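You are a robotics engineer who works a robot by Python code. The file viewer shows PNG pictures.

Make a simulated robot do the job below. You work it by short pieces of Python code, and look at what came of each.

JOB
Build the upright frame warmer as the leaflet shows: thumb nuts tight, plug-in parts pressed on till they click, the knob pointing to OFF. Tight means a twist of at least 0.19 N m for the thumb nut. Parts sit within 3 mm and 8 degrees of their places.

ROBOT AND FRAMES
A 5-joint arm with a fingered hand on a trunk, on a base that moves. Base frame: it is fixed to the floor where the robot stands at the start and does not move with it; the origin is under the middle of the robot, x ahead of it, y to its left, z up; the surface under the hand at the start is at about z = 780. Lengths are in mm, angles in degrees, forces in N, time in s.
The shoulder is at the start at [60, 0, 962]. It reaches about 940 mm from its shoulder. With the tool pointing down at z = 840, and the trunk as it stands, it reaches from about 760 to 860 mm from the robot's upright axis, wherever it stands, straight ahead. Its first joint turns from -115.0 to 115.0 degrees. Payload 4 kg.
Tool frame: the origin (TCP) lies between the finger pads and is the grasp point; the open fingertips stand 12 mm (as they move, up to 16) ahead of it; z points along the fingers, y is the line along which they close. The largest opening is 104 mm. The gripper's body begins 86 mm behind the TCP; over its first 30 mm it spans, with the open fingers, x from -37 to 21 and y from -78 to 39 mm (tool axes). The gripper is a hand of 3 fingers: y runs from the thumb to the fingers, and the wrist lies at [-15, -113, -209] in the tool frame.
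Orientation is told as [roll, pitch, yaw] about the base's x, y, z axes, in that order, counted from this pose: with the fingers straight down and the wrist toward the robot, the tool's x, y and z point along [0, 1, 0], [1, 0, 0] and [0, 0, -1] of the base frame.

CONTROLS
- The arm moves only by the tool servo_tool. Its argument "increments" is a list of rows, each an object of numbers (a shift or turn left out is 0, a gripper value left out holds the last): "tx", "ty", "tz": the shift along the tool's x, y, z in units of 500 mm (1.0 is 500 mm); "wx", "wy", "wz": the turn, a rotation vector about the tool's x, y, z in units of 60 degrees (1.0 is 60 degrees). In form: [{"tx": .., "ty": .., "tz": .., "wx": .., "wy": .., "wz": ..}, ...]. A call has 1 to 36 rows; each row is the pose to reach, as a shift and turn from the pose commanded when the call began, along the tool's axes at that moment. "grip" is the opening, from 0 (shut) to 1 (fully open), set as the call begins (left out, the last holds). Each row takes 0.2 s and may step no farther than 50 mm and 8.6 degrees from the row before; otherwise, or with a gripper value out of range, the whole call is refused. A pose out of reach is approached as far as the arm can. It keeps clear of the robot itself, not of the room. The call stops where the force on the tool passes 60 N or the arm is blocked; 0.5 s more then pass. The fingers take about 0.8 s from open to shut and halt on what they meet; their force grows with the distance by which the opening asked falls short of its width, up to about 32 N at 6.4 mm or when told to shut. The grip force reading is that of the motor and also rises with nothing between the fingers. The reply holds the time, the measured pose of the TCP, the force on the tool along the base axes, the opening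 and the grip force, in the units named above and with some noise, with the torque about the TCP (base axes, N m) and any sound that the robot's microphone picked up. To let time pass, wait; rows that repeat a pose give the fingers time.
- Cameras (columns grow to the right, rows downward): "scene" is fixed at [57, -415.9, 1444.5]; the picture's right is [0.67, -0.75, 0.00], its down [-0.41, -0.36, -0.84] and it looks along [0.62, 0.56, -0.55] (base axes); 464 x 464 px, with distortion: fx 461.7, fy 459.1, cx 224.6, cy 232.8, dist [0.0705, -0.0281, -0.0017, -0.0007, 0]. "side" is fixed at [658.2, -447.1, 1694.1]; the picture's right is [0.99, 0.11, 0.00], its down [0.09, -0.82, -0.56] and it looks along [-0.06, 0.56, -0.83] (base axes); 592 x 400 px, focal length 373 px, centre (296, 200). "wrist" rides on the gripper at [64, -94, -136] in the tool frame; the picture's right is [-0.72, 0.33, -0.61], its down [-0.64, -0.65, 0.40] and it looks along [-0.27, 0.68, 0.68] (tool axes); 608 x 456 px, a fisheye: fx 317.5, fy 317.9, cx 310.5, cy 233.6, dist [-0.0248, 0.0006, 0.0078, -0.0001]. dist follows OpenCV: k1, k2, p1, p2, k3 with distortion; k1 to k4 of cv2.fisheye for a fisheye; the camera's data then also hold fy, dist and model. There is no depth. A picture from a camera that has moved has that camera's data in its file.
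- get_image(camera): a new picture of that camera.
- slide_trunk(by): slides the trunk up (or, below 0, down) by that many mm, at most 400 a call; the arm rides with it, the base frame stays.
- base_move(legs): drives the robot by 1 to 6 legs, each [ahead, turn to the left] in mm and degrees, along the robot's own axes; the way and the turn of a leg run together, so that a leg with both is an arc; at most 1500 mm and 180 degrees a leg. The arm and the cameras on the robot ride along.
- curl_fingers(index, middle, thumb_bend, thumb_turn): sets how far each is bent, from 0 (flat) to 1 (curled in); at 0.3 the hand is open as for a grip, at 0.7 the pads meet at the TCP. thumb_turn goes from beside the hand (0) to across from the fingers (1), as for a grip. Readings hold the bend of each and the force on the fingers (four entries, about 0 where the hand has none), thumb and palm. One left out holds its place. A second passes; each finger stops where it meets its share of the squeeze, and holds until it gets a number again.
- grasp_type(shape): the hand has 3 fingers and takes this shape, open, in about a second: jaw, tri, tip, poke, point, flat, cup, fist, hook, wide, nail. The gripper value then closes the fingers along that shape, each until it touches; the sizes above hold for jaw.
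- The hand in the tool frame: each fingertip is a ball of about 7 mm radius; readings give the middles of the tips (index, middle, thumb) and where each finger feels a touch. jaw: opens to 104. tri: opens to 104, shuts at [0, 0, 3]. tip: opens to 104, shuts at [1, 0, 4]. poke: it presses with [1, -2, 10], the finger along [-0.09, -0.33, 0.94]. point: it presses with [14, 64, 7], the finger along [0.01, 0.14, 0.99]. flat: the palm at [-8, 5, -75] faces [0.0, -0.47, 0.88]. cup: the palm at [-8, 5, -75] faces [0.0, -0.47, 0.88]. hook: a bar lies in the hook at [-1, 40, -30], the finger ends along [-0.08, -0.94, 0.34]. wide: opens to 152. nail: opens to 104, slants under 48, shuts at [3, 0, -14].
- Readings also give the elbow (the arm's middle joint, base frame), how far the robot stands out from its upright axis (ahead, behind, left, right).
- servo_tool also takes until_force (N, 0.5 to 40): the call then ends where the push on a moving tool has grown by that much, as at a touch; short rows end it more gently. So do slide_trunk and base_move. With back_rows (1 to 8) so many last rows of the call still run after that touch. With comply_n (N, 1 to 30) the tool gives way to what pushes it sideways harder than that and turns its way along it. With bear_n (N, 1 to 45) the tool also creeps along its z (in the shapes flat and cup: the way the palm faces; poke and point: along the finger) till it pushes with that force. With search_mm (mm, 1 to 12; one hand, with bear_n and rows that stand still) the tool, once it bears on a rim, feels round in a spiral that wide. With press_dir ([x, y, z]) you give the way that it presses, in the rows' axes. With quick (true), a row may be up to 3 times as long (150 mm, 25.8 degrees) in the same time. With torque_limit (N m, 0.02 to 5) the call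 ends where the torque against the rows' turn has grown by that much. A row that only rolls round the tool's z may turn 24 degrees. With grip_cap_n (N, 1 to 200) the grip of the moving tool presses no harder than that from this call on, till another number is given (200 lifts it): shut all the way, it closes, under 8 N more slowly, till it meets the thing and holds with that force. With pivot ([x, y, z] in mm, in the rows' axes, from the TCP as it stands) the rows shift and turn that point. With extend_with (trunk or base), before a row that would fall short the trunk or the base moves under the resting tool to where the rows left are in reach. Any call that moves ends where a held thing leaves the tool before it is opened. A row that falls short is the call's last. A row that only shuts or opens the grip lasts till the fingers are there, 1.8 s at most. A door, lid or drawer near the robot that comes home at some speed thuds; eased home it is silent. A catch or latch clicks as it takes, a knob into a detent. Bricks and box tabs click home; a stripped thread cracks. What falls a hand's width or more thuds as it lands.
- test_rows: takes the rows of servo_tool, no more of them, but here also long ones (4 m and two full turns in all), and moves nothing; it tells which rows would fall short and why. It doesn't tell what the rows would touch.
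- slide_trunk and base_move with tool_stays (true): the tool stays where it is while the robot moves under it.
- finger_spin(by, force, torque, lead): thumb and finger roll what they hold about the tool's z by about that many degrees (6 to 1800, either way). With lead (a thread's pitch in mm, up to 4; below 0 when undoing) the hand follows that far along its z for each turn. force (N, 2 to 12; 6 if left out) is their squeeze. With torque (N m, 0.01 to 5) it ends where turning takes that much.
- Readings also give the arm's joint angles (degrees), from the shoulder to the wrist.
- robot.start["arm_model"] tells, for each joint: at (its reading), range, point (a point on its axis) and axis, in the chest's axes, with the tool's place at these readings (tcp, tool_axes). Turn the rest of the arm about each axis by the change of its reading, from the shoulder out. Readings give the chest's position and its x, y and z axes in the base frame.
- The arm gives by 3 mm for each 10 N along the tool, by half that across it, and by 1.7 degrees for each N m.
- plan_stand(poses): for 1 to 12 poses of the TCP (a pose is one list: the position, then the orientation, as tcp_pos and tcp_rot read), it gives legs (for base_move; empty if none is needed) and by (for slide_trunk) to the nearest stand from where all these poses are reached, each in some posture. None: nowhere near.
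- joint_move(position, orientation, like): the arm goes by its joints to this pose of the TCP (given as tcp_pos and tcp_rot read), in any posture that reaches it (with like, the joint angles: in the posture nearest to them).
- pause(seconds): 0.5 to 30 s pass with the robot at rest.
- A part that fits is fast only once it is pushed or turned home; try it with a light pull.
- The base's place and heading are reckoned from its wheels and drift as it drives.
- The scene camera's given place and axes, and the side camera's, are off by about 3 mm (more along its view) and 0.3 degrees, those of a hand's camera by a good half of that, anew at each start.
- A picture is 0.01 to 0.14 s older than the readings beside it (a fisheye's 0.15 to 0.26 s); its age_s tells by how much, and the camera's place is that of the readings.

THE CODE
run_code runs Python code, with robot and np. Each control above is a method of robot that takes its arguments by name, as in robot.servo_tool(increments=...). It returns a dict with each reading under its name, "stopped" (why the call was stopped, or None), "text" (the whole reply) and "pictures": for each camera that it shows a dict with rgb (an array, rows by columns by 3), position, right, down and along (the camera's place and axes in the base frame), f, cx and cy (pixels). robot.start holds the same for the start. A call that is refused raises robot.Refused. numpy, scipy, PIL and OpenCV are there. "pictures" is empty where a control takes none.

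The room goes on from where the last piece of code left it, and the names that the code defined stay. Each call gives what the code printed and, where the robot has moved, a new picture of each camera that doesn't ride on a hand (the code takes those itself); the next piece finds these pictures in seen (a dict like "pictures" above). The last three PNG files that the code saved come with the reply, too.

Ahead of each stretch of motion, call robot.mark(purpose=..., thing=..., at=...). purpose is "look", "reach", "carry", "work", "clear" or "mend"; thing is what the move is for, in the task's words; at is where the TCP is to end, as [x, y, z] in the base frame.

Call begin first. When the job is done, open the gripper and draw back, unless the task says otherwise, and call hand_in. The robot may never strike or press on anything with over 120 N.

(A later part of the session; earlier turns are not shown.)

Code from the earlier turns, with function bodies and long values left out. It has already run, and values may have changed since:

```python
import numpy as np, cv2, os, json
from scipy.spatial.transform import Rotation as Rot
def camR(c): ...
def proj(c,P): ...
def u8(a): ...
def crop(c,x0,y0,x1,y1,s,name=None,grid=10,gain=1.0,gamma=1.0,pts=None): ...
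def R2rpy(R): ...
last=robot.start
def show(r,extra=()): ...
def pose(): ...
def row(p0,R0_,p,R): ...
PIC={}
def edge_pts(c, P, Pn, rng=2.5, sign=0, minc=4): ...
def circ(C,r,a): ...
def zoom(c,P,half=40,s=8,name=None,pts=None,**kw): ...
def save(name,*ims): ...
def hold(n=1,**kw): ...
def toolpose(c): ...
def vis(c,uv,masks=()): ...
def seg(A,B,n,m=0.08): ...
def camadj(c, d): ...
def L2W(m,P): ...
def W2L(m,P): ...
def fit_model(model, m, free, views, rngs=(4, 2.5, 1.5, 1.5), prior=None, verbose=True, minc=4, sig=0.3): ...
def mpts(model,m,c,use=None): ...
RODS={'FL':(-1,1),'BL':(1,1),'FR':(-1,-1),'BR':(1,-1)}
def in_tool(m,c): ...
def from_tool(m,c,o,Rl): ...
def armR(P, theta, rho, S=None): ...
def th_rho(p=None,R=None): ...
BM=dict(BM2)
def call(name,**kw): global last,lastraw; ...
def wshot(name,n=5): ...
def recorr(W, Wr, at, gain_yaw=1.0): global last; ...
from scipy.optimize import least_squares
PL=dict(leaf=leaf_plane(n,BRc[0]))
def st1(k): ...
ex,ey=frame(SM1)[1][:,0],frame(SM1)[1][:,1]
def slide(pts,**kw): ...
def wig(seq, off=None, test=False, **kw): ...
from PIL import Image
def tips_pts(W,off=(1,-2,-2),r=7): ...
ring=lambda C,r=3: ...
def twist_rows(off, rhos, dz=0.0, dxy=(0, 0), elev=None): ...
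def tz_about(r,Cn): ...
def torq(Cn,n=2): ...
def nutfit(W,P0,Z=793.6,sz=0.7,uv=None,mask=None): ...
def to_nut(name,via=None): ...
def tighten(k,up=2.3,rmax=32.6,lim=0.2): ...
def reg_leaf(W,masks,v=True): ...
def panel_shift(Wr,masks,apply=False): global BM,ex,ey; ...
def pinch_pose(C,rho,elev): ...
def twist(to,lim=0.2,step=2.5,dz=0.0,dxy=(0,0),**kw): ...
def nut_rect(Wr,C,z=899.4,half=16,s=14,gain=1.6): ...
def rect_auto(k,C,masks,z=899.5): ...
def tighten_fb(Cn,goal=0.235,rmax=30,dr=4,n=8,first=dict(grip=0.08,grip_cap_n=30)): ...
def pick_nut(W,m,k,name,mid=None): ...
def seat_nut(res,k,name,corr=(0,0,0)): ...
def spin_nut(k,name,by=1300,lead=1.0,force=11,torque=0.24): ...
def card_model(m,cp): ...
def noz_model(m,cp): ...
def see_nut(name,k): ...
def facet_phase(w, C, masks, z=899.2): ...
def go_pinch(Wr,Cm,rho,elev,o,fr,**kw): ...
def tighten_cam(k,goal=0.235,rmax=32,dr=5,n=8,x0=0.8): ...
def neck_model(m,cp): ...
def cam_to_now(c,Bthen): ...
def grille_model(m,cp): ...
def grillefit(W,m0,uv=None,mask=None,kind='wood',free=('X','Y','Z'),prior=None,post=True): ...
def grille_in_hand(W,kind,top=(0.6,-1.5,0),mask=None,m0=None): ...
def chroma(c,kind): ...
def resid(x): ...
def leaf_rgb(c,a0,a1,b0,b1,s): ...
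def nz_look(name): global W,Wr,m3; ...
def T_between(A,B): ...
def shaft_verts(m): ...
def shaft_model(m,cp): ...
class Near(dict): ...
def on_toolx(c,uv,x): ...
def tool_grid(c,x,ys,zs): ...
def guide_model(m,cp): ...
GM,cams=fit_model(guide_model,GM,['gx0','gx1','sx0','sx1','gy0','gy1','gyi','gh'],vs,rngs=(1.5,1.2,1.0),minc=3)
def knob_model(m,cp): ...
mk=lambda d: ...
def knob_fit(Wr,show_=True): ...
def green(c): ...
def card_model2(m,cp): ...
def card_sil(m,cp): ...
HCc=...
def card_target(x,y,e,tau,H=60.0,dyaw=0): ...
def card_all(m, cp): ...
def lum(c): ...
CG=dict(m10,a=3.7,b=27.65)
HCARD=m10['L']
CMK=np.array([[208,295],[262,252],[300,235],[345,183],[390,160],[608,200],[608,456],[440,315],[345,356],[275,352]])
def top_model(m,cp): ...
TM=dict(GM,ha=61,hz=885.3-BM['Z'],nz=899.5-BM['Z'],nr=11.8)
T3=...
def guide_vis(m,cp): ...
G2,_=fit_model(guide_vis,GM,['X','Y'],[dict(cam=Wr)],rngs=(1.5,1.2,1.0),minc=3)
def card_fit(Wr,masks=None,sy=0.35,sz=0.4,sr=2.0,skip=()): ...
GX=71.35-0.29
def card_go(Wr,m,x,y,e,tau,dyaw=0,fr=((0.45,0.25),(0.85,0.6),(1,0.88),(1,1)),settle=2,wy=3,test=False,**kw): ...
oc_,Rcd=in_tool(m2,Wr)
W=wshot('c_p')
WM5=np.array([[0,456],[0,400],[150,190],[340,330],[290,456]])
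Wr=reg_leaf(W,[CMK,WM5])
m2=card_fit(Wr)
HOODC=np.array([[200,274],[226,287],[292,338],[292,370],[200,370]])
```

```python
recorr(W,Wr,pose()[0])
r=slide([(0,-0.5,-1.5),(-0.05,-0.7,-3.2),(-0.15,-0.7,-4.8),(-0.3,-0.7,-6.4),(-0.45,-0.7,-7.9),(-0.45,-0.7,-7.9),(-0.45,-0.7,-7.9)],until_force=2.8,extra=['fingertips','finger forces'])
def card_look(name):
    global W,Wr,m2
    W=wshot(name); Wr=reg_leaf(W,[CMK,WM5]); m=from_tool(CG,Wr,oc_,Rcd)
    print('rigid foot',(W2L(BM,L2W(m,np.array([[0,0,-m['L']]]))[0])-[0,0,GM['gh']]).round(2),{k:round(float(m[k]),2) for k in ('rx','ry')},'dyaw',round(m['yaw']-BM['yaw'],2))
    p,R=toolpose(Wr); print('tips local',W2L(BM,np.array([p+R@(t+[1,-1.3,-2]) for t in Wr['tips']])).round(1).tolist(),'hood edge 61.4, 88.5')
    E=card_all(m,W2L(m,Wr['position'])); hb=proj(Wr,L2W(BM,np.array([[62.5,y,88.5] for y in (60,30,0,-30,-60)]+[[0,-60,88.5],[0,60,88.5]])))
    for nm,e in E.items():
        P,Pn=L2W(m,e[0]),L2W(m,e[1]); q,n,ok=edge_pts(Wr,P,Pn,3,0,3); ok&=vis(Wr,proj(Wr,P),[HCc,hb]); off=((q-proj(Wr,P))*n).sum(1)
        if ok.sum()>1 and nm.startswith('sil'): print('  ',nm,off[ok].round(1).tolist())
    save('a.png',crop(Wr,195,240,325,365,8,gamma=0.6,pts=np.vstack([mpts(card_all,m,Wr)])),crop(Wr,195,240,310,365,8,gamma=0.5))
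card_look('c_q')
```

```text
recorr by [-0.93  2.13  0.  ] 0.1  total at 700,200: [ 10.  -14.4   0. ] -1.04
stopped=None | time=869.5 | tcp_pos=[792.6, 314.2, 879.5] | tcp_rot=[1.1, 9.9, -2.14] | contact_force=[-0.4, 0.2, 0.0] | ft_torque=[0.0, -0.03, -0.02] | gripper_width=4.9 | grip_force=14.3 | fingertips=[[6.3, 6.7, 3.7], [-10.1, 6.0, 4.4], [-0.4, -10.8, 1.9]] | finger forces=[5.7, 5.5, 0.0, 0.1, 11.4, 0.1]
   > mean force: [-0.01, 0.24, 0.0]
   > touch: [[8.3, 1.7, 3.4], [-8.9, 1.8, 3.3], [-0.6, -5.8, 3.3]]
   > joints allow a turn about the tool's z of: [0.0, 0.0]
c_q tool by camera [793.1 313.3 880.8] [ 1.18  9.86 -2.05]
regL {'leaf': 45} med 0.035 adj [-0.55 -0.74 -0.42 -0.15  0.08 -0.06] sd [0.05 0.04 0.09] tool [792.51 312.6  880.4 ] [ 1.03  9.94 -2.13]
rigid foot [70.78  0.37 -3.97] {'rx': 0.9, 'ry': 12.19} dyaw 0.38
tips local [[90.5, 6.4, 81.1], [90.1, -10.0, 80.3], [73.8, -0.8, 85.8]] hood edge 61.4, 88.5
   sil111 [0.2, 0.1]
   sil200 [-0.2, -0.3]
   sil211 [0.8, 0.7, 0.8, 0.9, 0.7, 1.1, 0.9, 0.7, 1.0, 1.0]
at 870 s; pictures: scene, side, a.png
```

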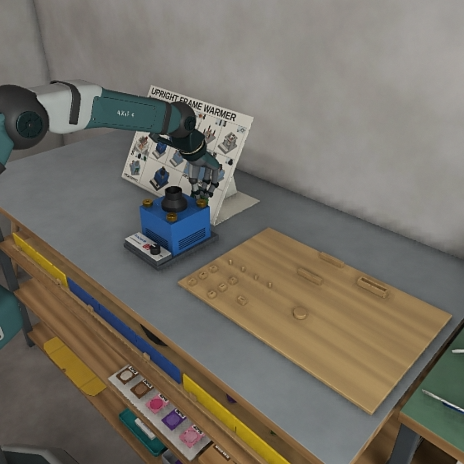

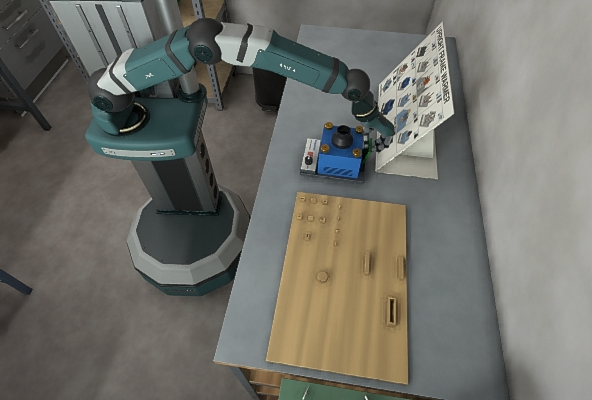

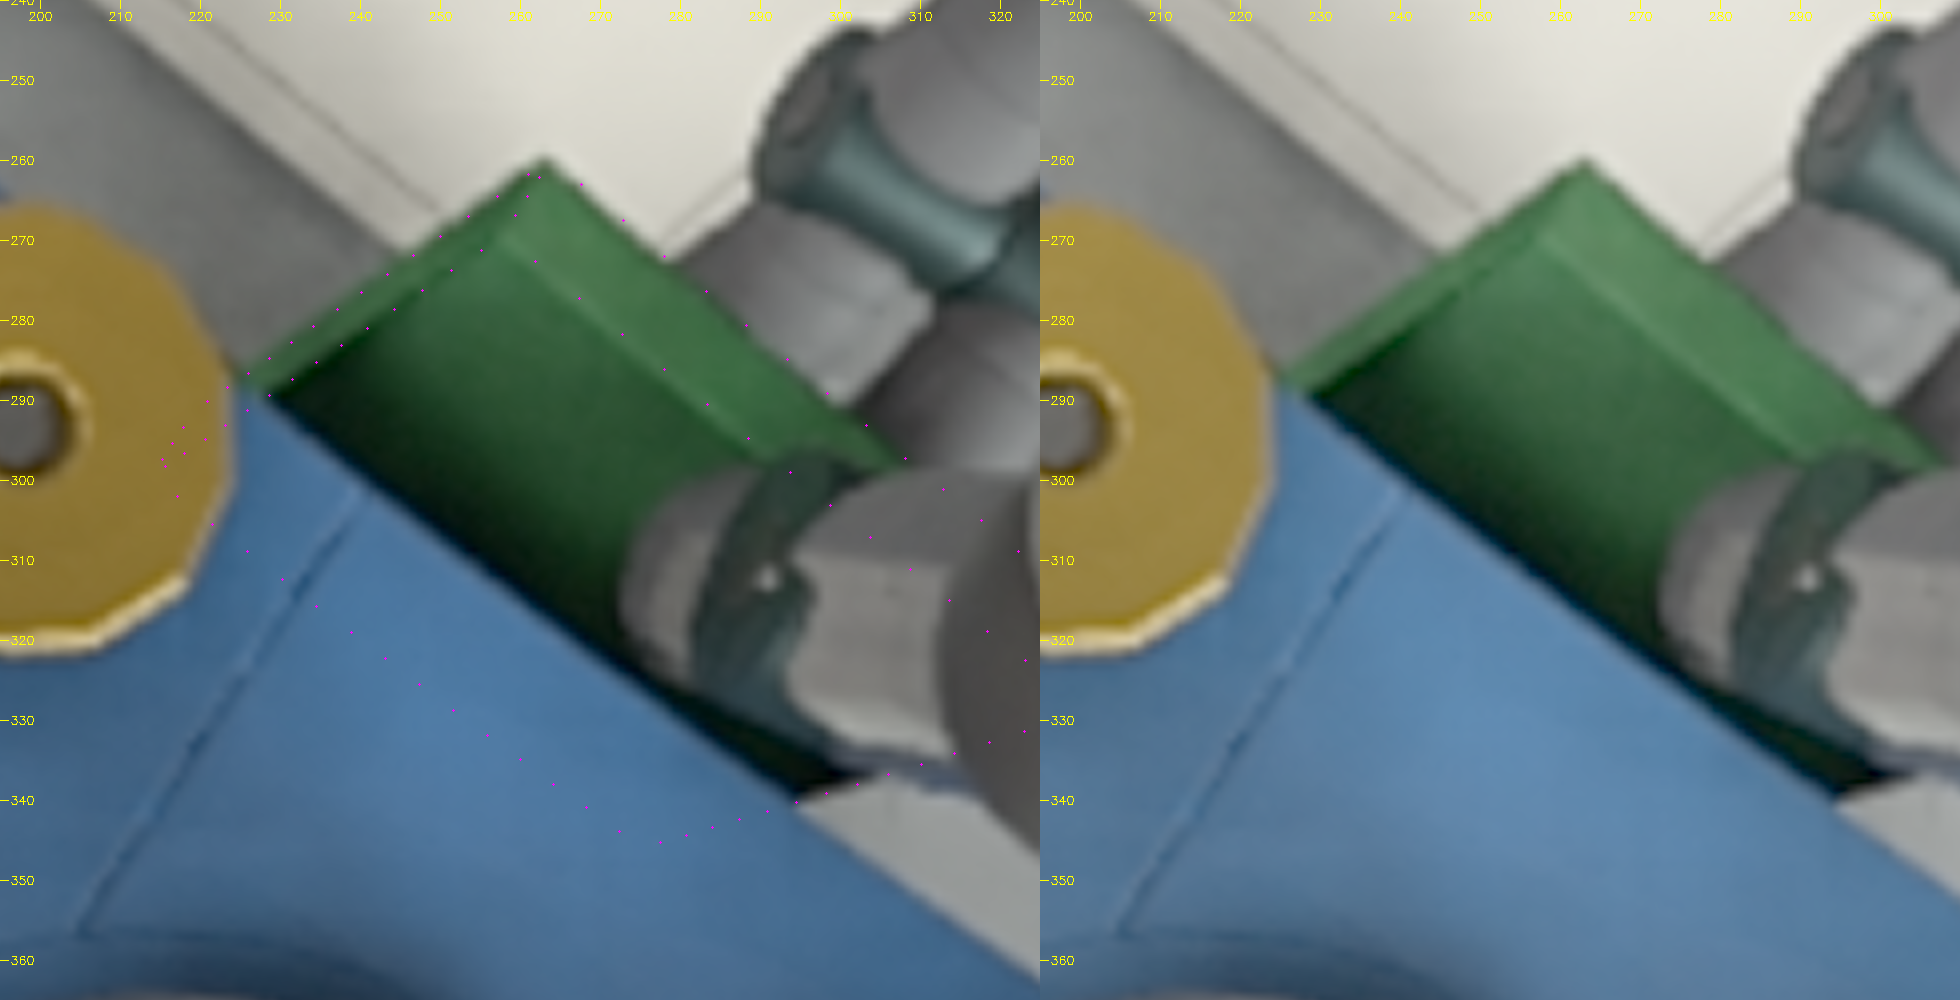

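```python
recorr(W,Wr,pose()[0])
r=slide([(-0.2,-0.1,-1.6),(-0.45,-0.2,-3.3),(-0.45,-0.2,-3.3),(-0.45,-0.2,-3.3)],until_force=2.8,extra=['fingertips','finger forces'])
card_look('c_r')
```

```text
recorr by [-0.57 -0.75  0.  ] -0.06  total at 700,200: [  9.3 -15.1   0. ] -1.09
stopped=stopped in row 4: the force on the tool changed by as much as was asked; the commanded pose now lies on the row's line, as far along as the tool got | time=870.7 | tcp_pos=[791.8, 313.1, 879.0] | tcp_rot=[1.1, 9.9, -2.19] | contact_force=[0.5, 1.3, 0.8] | ft_torque=[0.03, 0.01, 0.0] | gripper_width=4.9 | grip_force=13.9 | fingertips=[[6.3, 6.7, 3.7], [-10.1, 6.0, 4.4], [-0.4, -10.8, 1.9]] | finger forces=[5.7, 5.6, 0.0, 0.0, 11.8, 0.0]
   > mean force: [-0.25, 0.52, 3.46]
   > touch: [[8.4, 3.0, 3.6], [-8.8, 1.6, 2.3], [-1.1, -6.6, 3.5]]
   > joints allow a turn about the tool's z of: [0.0, 0.0]
   > stopped in row 4: the force on the tool changed by as much as was asked; the commanded pose now lies on the row's line, as far along as the tool got
c_r tool by camera [792.2 312.1 880.3] [ 1.17  9.85 -2.11]
regL {'leaf': 45} med 0.03 adj [ 0.22  0.12 -0.62 -0.16  0.09 -0.01] sd [0.05 0.04 0.09] tool [792.44 312.27 879.72] [ 1.01  9.94 -2.15]
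rigid foot [70.73  0.03 -4.64] {'rx': 0.88, 'ry': 12.19} dyaw 0.36
tips local [[90.4, 6.1, 80.5], [90.1, -10.3, 79.6], [73.7, -1.1, 85.1]] hood edge 61.4, 88.5
   sil111 [0.1, 0.2]
   sil211 [0.5, 0.7, 1.0, 0.9, 0.7, 1.1, 1.0]
at 871 s; pictures: scene, side, a.png
```

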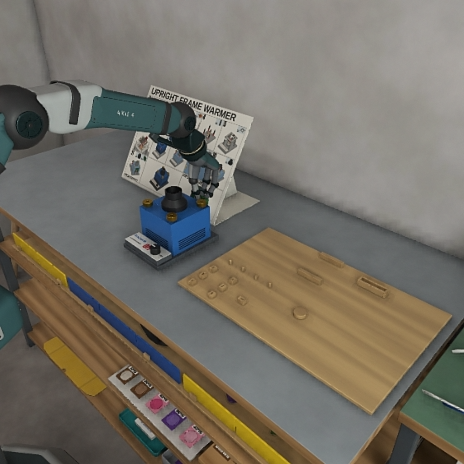

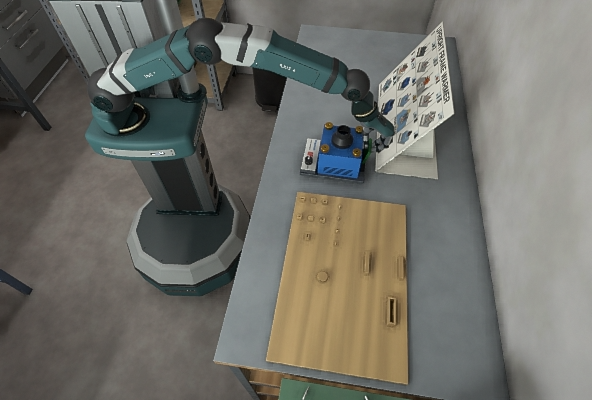

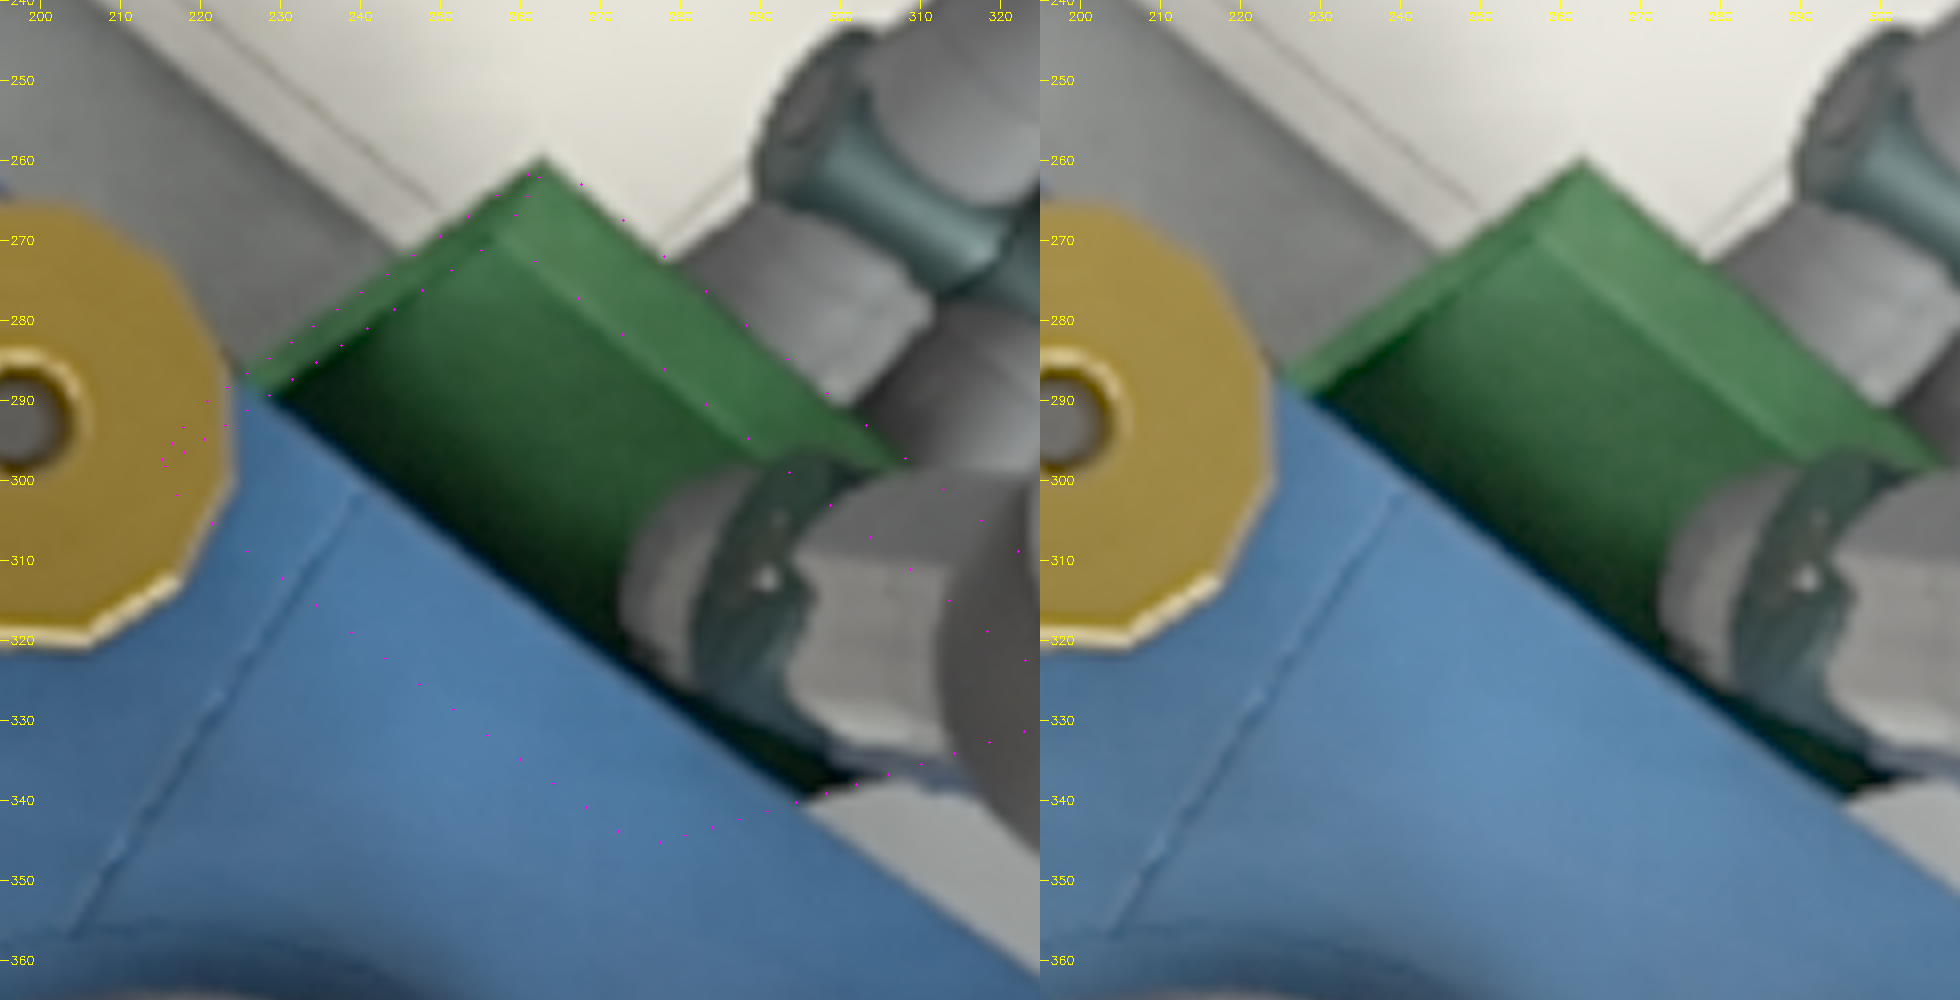

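```python
recorr(W,Wr,pose()[0])
robot.mark(purpose='clear',thing='card',at=[794,312,893])
r=hold(2,grip=0.125)
card_look('c_s')
```

```text
recorr by [0.22 0.12 0.  ] -0.01  total at 700,200: [  9.5 -15.    0. ] -1.11
stopped=None | time=871.7 | tcp_pos=[792.8, 314.2, 879.0] | tcp_rot=[1.1, 9.9, -2.21] | contact_force=[1.0, 0.2, -0.1] | ft_torque=[0.02, 0.01, 0.01] | gripper_width=13.6 | grip_force=0.2 | fingertips=[[7.1, 11.1, 4.7], [-9.5, 10.0, 3.3], [0.0, -15.5, 1.5]] | finger forces=[0.1, 0.0, 0.1, 0.1, 0.8, 0.1]
   > mean force: [-0.18, 0.46, 0.59]
   > touch: [-, -, [0.2, -22.7, 0.1]]
   > joints allow a turn about the tool's z of: [0.0, 0.0]
c_s tool by camera [791.8 312.4 880.2] [ 1.07  9.95 -2.18]
regL {'leaf': 45} med 0.029 adj [ 0.74 -0.35 -1.01 -0.06  0.01  0.03] sd [0.05 0.04 0.08] tool [792.57 312.02 879.22] [ 1.01  9.96 -2.15]
rigid foot [70.86 -0.2  -5.14] {'rx': 0.88, 'ry': 12.21} dyaw 0.36
tips local [[94.7, 6.8, 78.2], [94.3, -9.8, 79.5], [69.3, -1.1, 85.8]] hood edge 61.4, 88.5
   sil111 [0.7, 0.8]
   sil211 [1.0, 1.4, 1.0, 1.0, 1.1, 1.2]
at 872 s; pictures: scene, side, a.png
```

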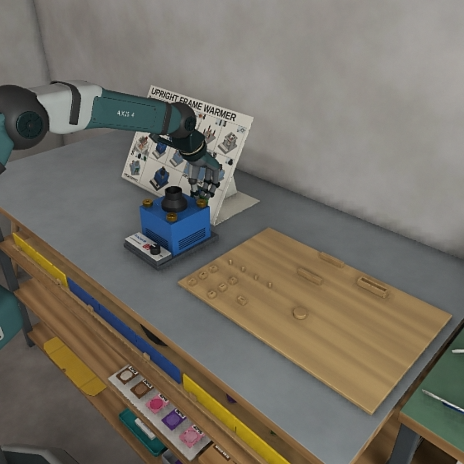

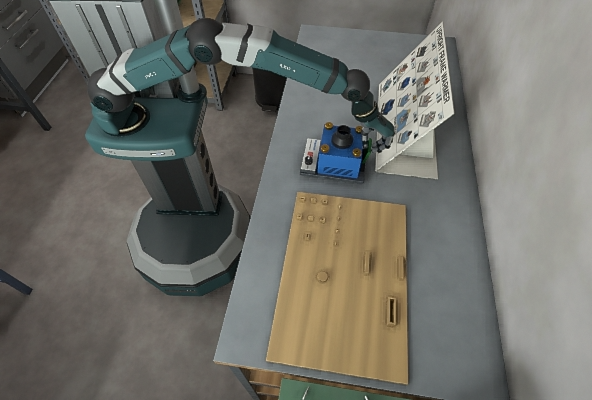

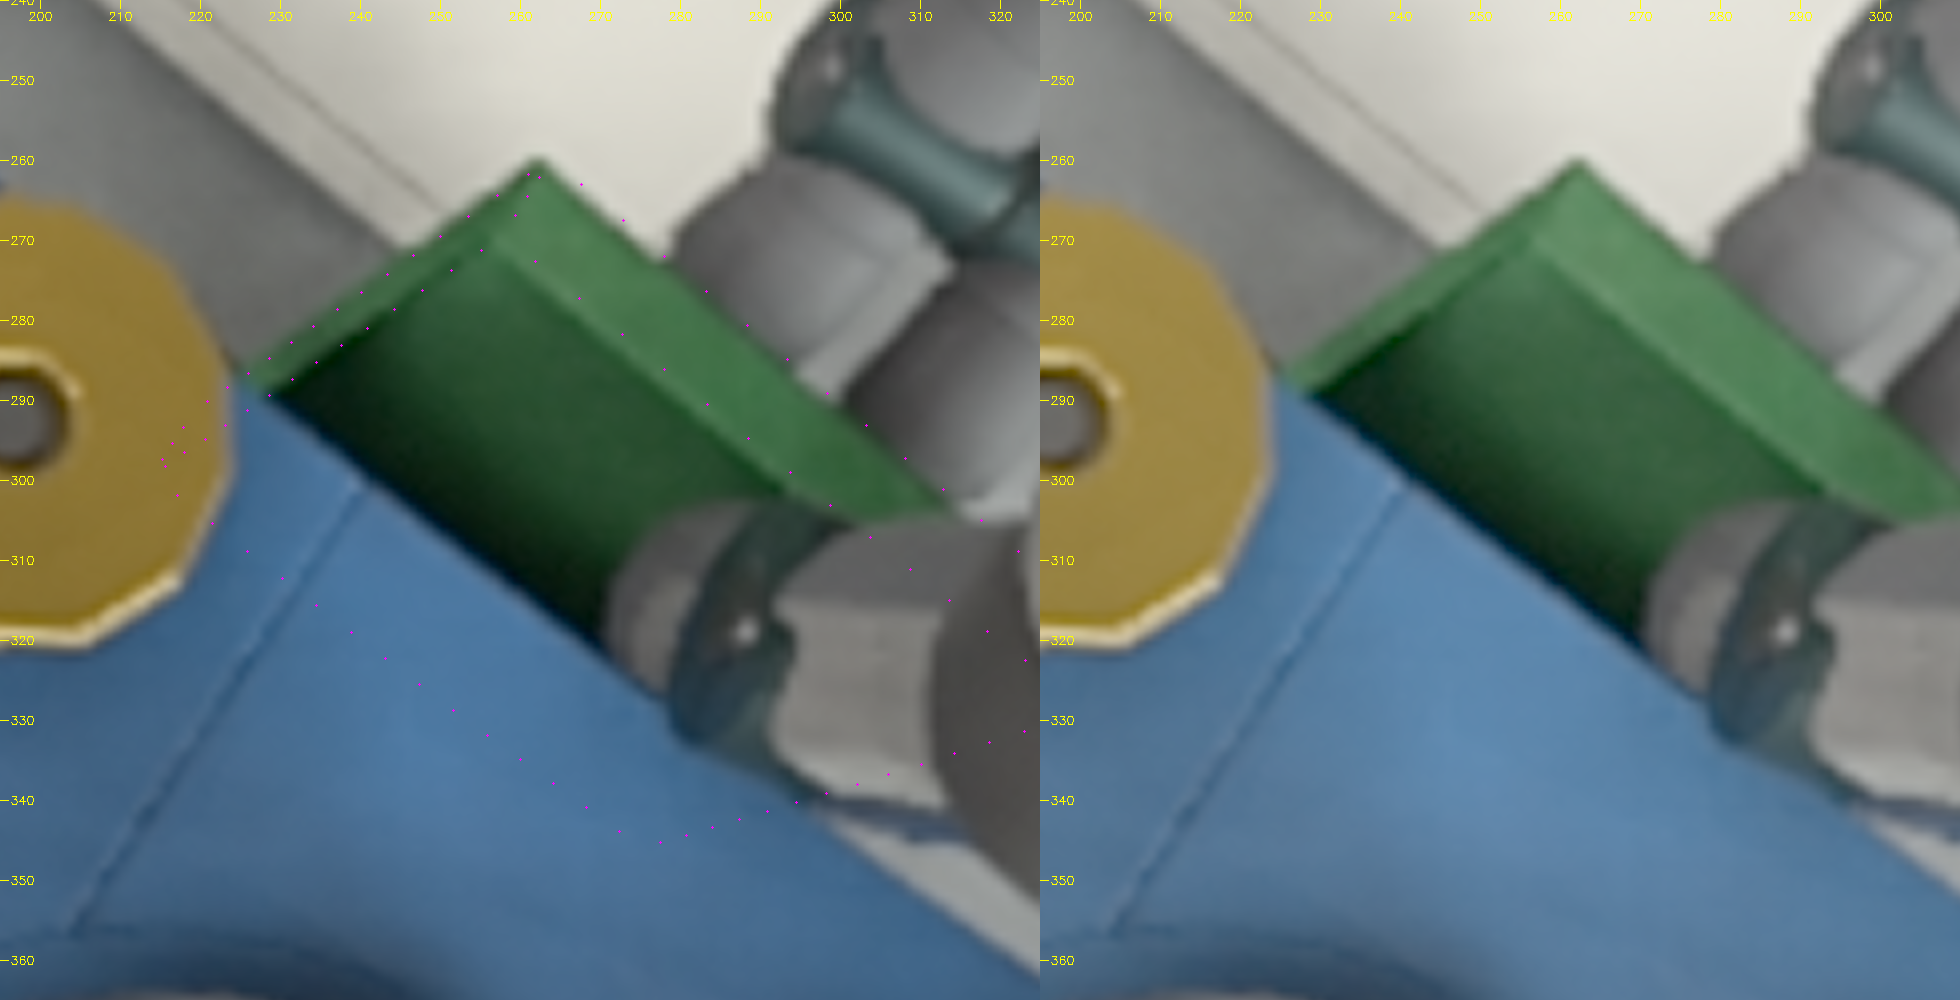

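```python
recorr(W,Wr,pose()[0]); CW=from_tool(CG,Wr,oc_,Rcd); CW['X']-=0.3
r=slide([(0.9,0,4),(2.6,0,12),(5.2,0,24),(7.5,0,33),(8,0,35)])
r=call('grasp_type',shape='poke'); show(r,['fingertips','bend'])
W=wshot('c_t'); Image.fromarray(u8(W['rgb'])).save('b.png')
Wr=reg_leaf(W,[CMK,WM5])
save('a.png',crop(Wr,180,220,400,400,7,gamma=0.6,pts=np.vstack([mpts(card_all,CW,Wr),tips_pts(Wr)])))
```

```text
recorr by [ 0.73 -0.36  0.  ] 0.03  total at 700,200: [ 10.3 -15.4   0. ] -1.07
stopped=None | time=873.2 | tcp_pos=[801.4, 311.8, 914.6] | tcp_rot=[1.1, 9.9, -2.17] | contact_force=[0.0, 0.1, -0.1] | ft_torque=[0.0, 0.03, 0.04] | gripper_width=13.1 | grip_force=0.1
   > joints allow a turn about the tool's z of: [0.0, 0.0]
stopped=None | time=874.8 | tcp_pos=[801.4, 311.7, 914.4] | tcp_rot=[1.1, 9.9, -2.17] | contact_force=[-0.9, -0.3, 0.1] | ft_torque=[0.0, 0.0, 0.02] | gripper_width=0.0 | grip_force=0.0 | fingertips=[[0.7, 8.0, 5.6], [-9.1, -3.0, -41.5], [10.6, 1.6, -38.7]] | bend=[0.65, 0.9, 1.0, 0.94]
c_t tool by camera [800.2 312.5 913.7] [ 1.1   9.82 -2.06]
regL {'leaf': 54} med 0.027 adj [-16.67   6.32   0.68  -0.08   0.11  -2.49] sd [0.04 0.04 0.07] tool [783.54 318.87 914.34] [ 0.99  9.92 -4.57]
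at 875 s; pictures: scene, side, b.png, a.png
```

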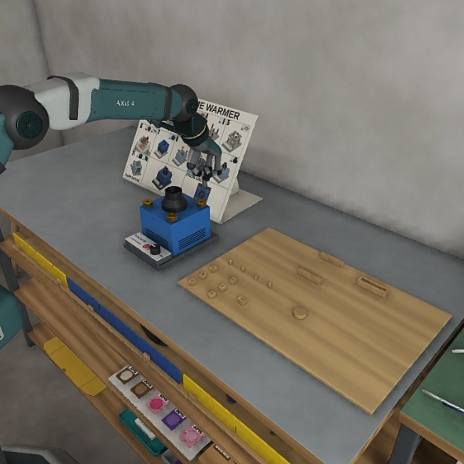

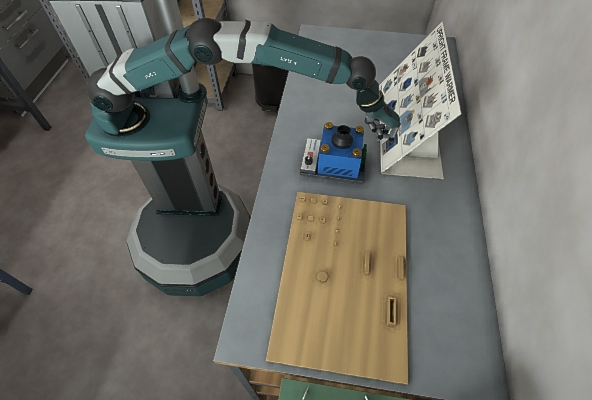

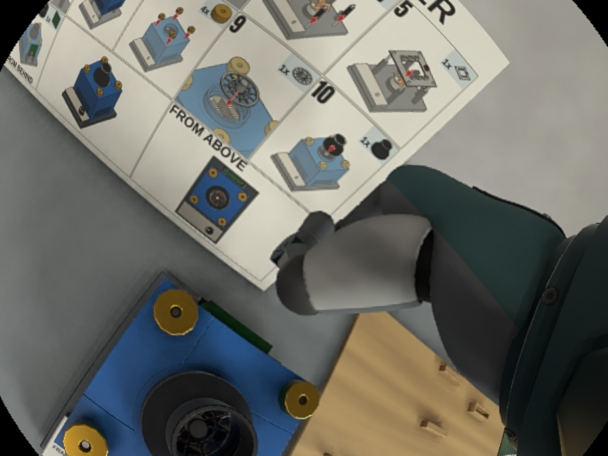

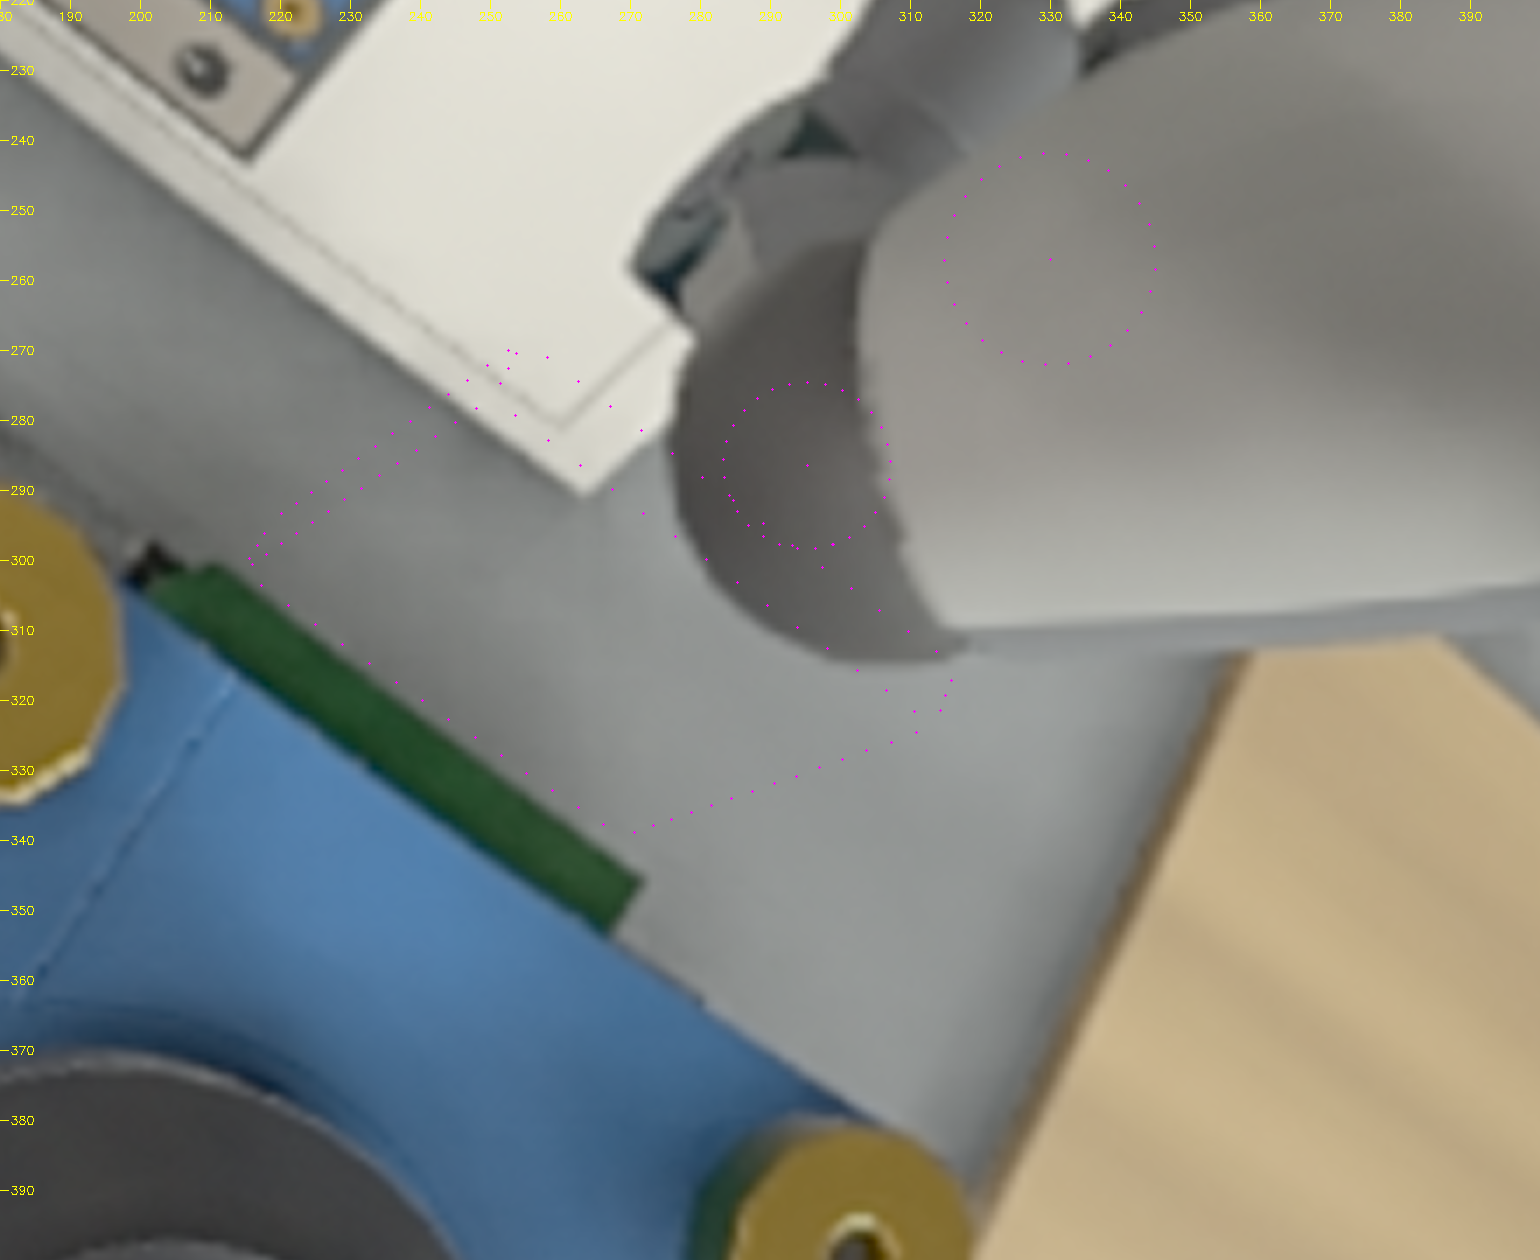

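```python
Wleaf=Wr
def reg_top(W,masks=()):
    # register the camera on the nuts and the hood's edges (shift only, with a little turn)
    nutm=[proj(W,L2W(BM,circ([sx*46,sy*46,96],16.5,np.arange(0,360,30)))) for sx,sy in RODS.values()]
    mN=dict(TM,nr=12.6,X=706.94,Y=319.34,yaw=-3.9); mH=dict(T3,X=707.98,Y=320.11,yaw=-3.41); c=W
    for rg in (4,2,1.5):
        obs=[]
        for mm,cc,use,mk in ((mN,chroma(c,'wood'),'nut',list(masks)),(mH,chroma(c,'blue'),'h',list(masks)+nutm)):
            for k,e in top_model(mm,None).items():
                if not k.startswith(use): continue
                P,Pn=L2W(mm,e[0]),L2W(mm,e[1]); q,n,ok=edge_pts(cc,P,Pn,rg,0,4); ok&=vis(c,proj(c,P),mk); obs.append((P[ok],q[ok],n[ok]))
        P,q,n=[np.concatenate(x) for x in zip(*obs)]
        f=lambda x:np.r_[((proj(camadj(c,x),P)-q)*n).sum(1)/0.4,x/np.array([5,5,1.5,0.1,0.1,0.3])]
        s=least_squares(f,np.zeros(6),loss='cauchy'); c=camadj(c,s.x)
    p,R=toolpose(c); print('reg_top n',len(P),'med',np.median(np.abs(s.fun[:-6])*0.4).round(2),'tool',p.round(2),R2rpy(R).round(2)); return c
print('check on an earlier picture:'); reg_top(PIC['c_s'],[CMK]); 
Wr=reg_top(W,[CMK])
# leaflet's shift
Rd=camR(Wr).T@camR(Wleaf); O,U_,V_,w_,h_,_=PL['leaf']
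for nm,q in (('left foot',O+20*U_+318*V_),('right foot',O+425*U_+318*V_)):
    print(nm,q.round(0),(np.asarray(Wr['position'])+Rd@(q-np.asarray(Wleaf['position']))-q).round(1))
q=L2W(BM,np.array([[GX,0,HCARD]]))[0]; CS_=dict(CG,X=q[0],Y=q[1],Z=q[2],rx=0,ry=0,yaw=BM['yaw'])
hb=proj(Wr,L2W(BM,np.array([[62.3,y,88.5] for y in (60,30,0,-30,-60)]+[[0,-60,88.5],[0,60,88.5]])))
mt,_=fit_model(card_all,CS_,['X','Y','Z','yaw'],[dict(cam=Wr,masks=[hb],use=('sil',)),dict(cam=green(Wr),masks=[hb],use=('sil',))],rngs=(3,2,1.5,1.2))
print('top local',W2L(BM,np.array([mt['X'],mt['Y'],mt['Z']])).round(2))
save('a.png',crop(Wr,185,285,290,365,14,gamma=0.55,pts=np.vstack([mpts(card_all,CS_,Wr,use=('sil1','sil0','in1','in0')),mpts(guide_vis,G2,Wr)])))
```

```text
check on an earlier picture:
reg_top n 73 med 0.19 tool [792.48 311.94 880.61] [ 0.73  9.87 -2.24]
reg_top n 96 med 0.24 tool [800.05 311.76 915.95] [ 0.61  9.91 -2.23]
left foot [840. 702. 787.] [ 0.4 -5.9 -0.9]
right foot [821. 298. 787.] [17.3 -6.3  1.8]
{'X': '777.00±0.43', 'Y': '315.66±0.55', 'Z': '860.95±1.64', 'yaw': '-3.43±0.56'}
  view n 22 med 0.52 adj [0. 0. 0. 0. 0. 0.]
  view n 21 med 0.26 adj [0. 0. 0. 0. 0. 0.]
top local [69.99  0.97 64.16]
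at 875 s; pictures: a.png
```

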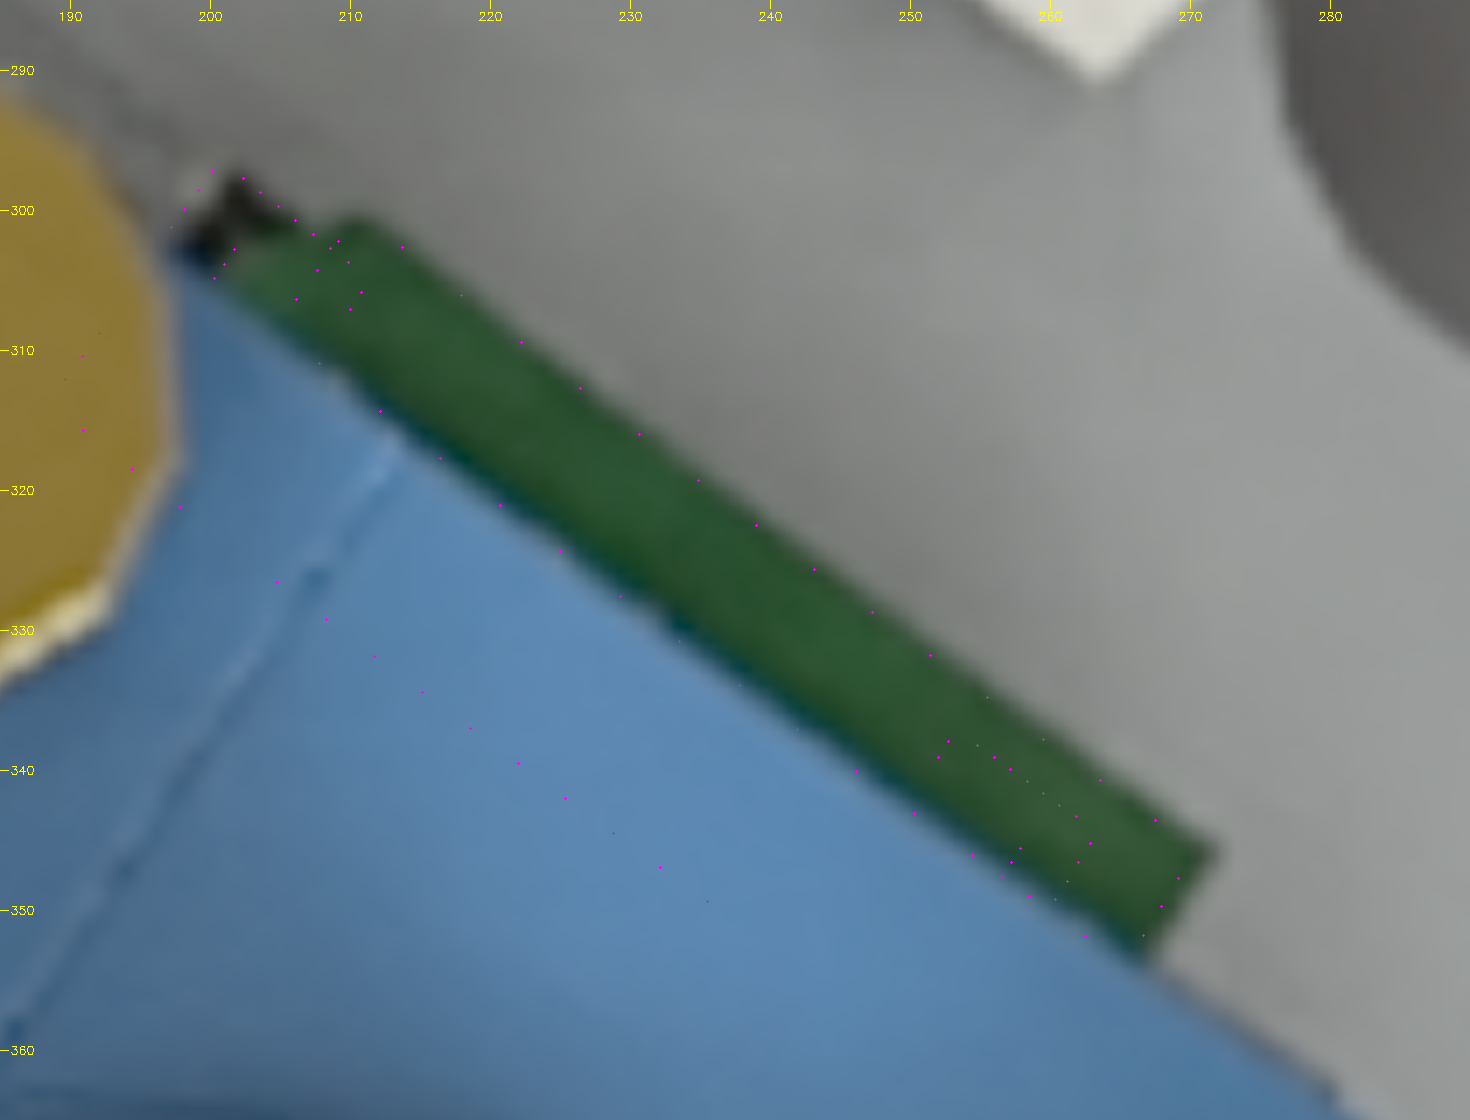

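```python
Wq=camadj(Wr,np.array([0.1,0.1,-1.4,0.28,0.09,0.09])); recorr(W,Wq,pose()[0])
OF=np.array(last['fingertips'][0])+[1,-1.3,-2]; p,R=toolpose(Wq); F0=W2L(BM,p+R@OF); print('fingertip local',F0.round(1))
tgt=np.array([72.3,0,HCARD+2+7+0.5]); dl=tgt-F0; print(dl)
robot.mark(purpose='work',thing='card',at=[float(x) for x in (p+ex*dl[0]+ey*dl[1]+[0,0,dl[2]-2])])
seq=[(-5*a,0,dl[0]*a,dl[1]*a,dl[2]*b) for a,b in ((0.3,0.15),(0.62,0.33),(0.88,0.52),(1,0.7),(1,0.86),(1,0.95),(1,1),(1,1))]
wig(seq,off=OF,test=True)
r=wig(seq,off=OF,until_force=3.5)
W=wshot('c_u'); Image.fromarray(u8(W['rgb'])).save('b.png')
PKM=np.array([[265,250],[300,205],[345,183],[390,160],[608,200],[608,456],[440,315],[300,320],[272,300]])
Wr=reg_top(W,[PKM]); p,R=toolpose(Wr); print('fingertip local',W2L(BM,p+R@(np.array(last['fingertips'][0])+[1,-1.3,-2])).round(1))
```

```text
recorr by [-0.07 -0.67  0.  ] 0.0  total at 700,200: [ 10.2 -16.    0. ] -1.07
fingertip local [ 99.3   0.7 113.1]
[-26.95443108  -0.68592925 -44.52440451]
turn in plate axes [0.7 5.  0.1]
every row is in reach
fingertips at the last pose, as now bent (base frame): [[768.0, 331.0, 863.0], [768.0, 320.0, 912.0], [774.0, 340.0, 906.0]]
turn in plate axes [0.7 5.  0.1]
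stopped=None | time=877.7 | tcp_pos=[774.3, 310.9, 869.5] | tcp_rot=[0.9, 15.0, -2.17] | contact_force=[1.1, -0.4, 0.1] | ft_torque=[-0.03, 0.02, -0.04] | gripper_width=0.0 | grip_force=0.0 | fingertips=[[1.5, 1.9, 4.0], [-8.9, -4.1, -45.9], [5.7, -3.3, -41.9]] | finger forces=[0.6, 0.0, 0.0, 0.1, 0.0, 0.0]
   > touch: [[2.4, -3.5, 4.6], -, -]
   > joints allow a turn about the tool's z of: [0.0, 0.0]
c_u tool by camera [775.1 311.3 870. ] [ 0.99 15.06 -2.08]
reg_top n 72 med 0.22 tool [774.24 312.43 872.02] [ 1.   13.7  -2.02]
fingertip local [67.5  0.1 73.2]
at 878 s; pictures: scene, side, b.png
```

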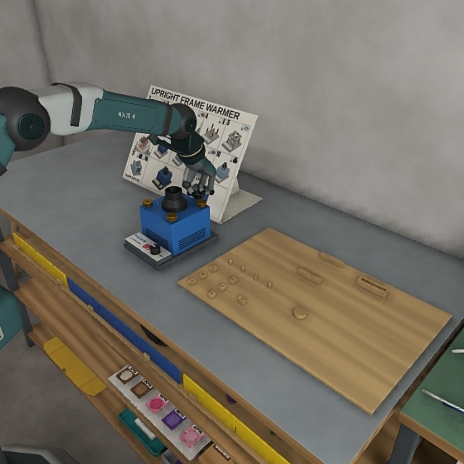

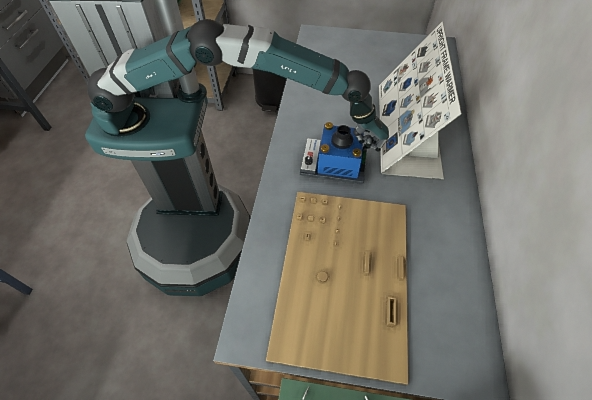

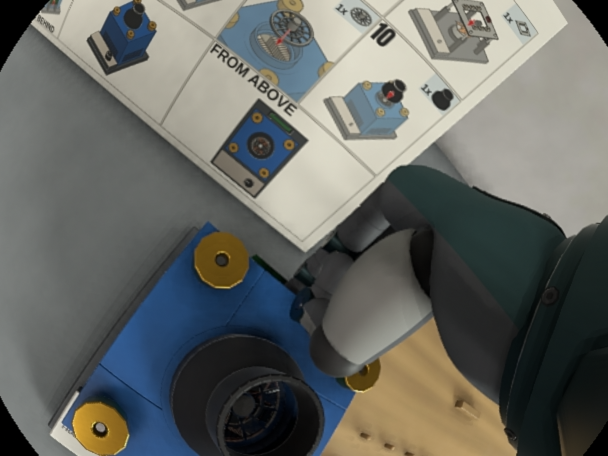

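```python
r=slide([(2.5,0,-0.3),(4.2,0,-1.2),(4.4,0,-3),(4.4,0,-5),(4.4,0,-7),(4.4,0,-9),(4.4,0,-11),(4.4,0,-13),(4.4,0,-14.5)],until_force=15,extra=['fingertips','finger forces'])
W=wshot('c_v'); Image.fromarray(u8(W['rgb'])).save('b.png')
p,R=pose(); print('fingertip local by readings',W2L(BM,p+R@(np.array(last['fingertips'][0])+[1,-1.3,-2])).round(1))
```

```text
stopped=None | time=880.0 | tcp_pos=[779.4, 311.8, 863.3] | tcp_rot=[0.8, 14.6, -2.17] | contact_force=[1.1, -1.9, 13.6] | ft_torque=[0.04, 0.04, -0.01] | gripper_width=0.0 | grip_force=0.0 | fingertips=[[3.0, -3.8, 1.0], [-8.9, -4.1, -45.9], [6.2, -3.4, -41.0]] | finger forces=[14.2, 0.0, 0.0, 0.0, 0.1, 0.0]
   > touch: [[6.5, -0.5, 8.4], -, -]
   > joints allow a turn about the tool's z of: [0.0, 0.0]
c_v tool by camera [780.  312.2 863.3] [ 0.98 14.53 -2.2 ]
fingertip local by readings [67.9  1.1 68.8]
at 880 s; pictures: scene, side, b.png
```

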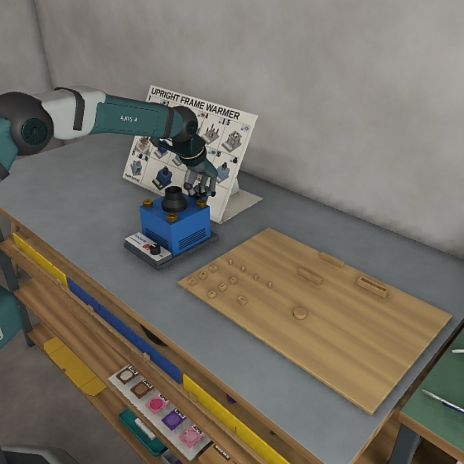

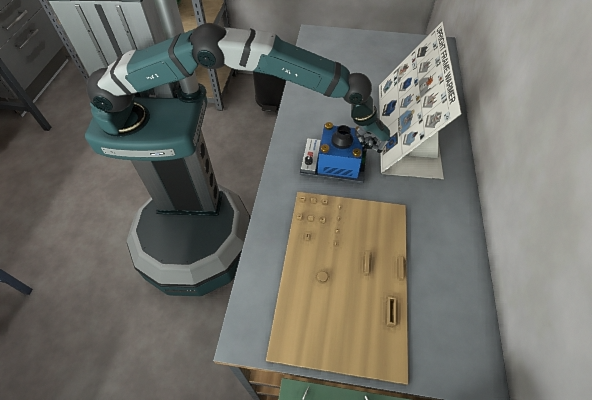

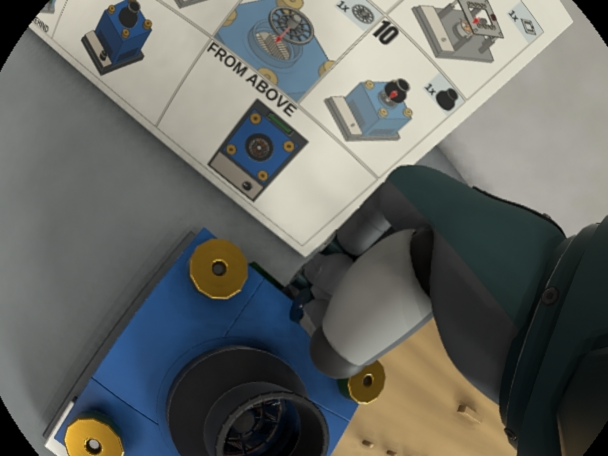

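```python
r=slide([(0.3*z,0.05*z,-z) for z in (1.5,3,4.5,6,7.5,9)],until_force=10,extra=['fingertips','finger forces'])
W=wshot('c_w'); Image.fromarray(u8(W['rgb'])).save('b.png')
p,R=pose(); print('fingertip local by readings',W2L(BM,p+R@(np.array(last['fingertips'][0])+[1,-1.3,-2])).round(1))
print(last.get('touch'))
```

```text
stopped=stopped in row 6: the force on the tool changed by as much as was asked; the commanded pose now lies on the row's line, as far along as the tool got | time=881.8 | tcp_pos=[783.4, 312.2, 860.3] | tcp_rot=[0.9, 14.5, -2.17] | contact_force=[-0.9, -0.7, 0.7] | ft_torque=[0.02, -0.02, 0.03] | gripper_width=0.0 | grip_force=0.0 | fingertips=[[0.6, 10.3, 5.3], [-8.9, -4.1, -45.9], [6.2, -2.9, -41.4]] | finger forces=[0.0, 0.1, 0.0, 0.0, 0.0, 0.0]
   > joints allow a turn about the tool's z of: [0.0, 0.0]
   > stopped in row 6: the force on the tool changed by as much as was asked; the commanded pose now lies on the row's line, as far along as the tool got
c_w tool by camera [783.9 312.3 862.3] [ 0.91 14.33 -2.04]
fingertip local by readings [84.4 -0.2 58.1]
None
at 882 s; pictures: scene, side, b.png
```

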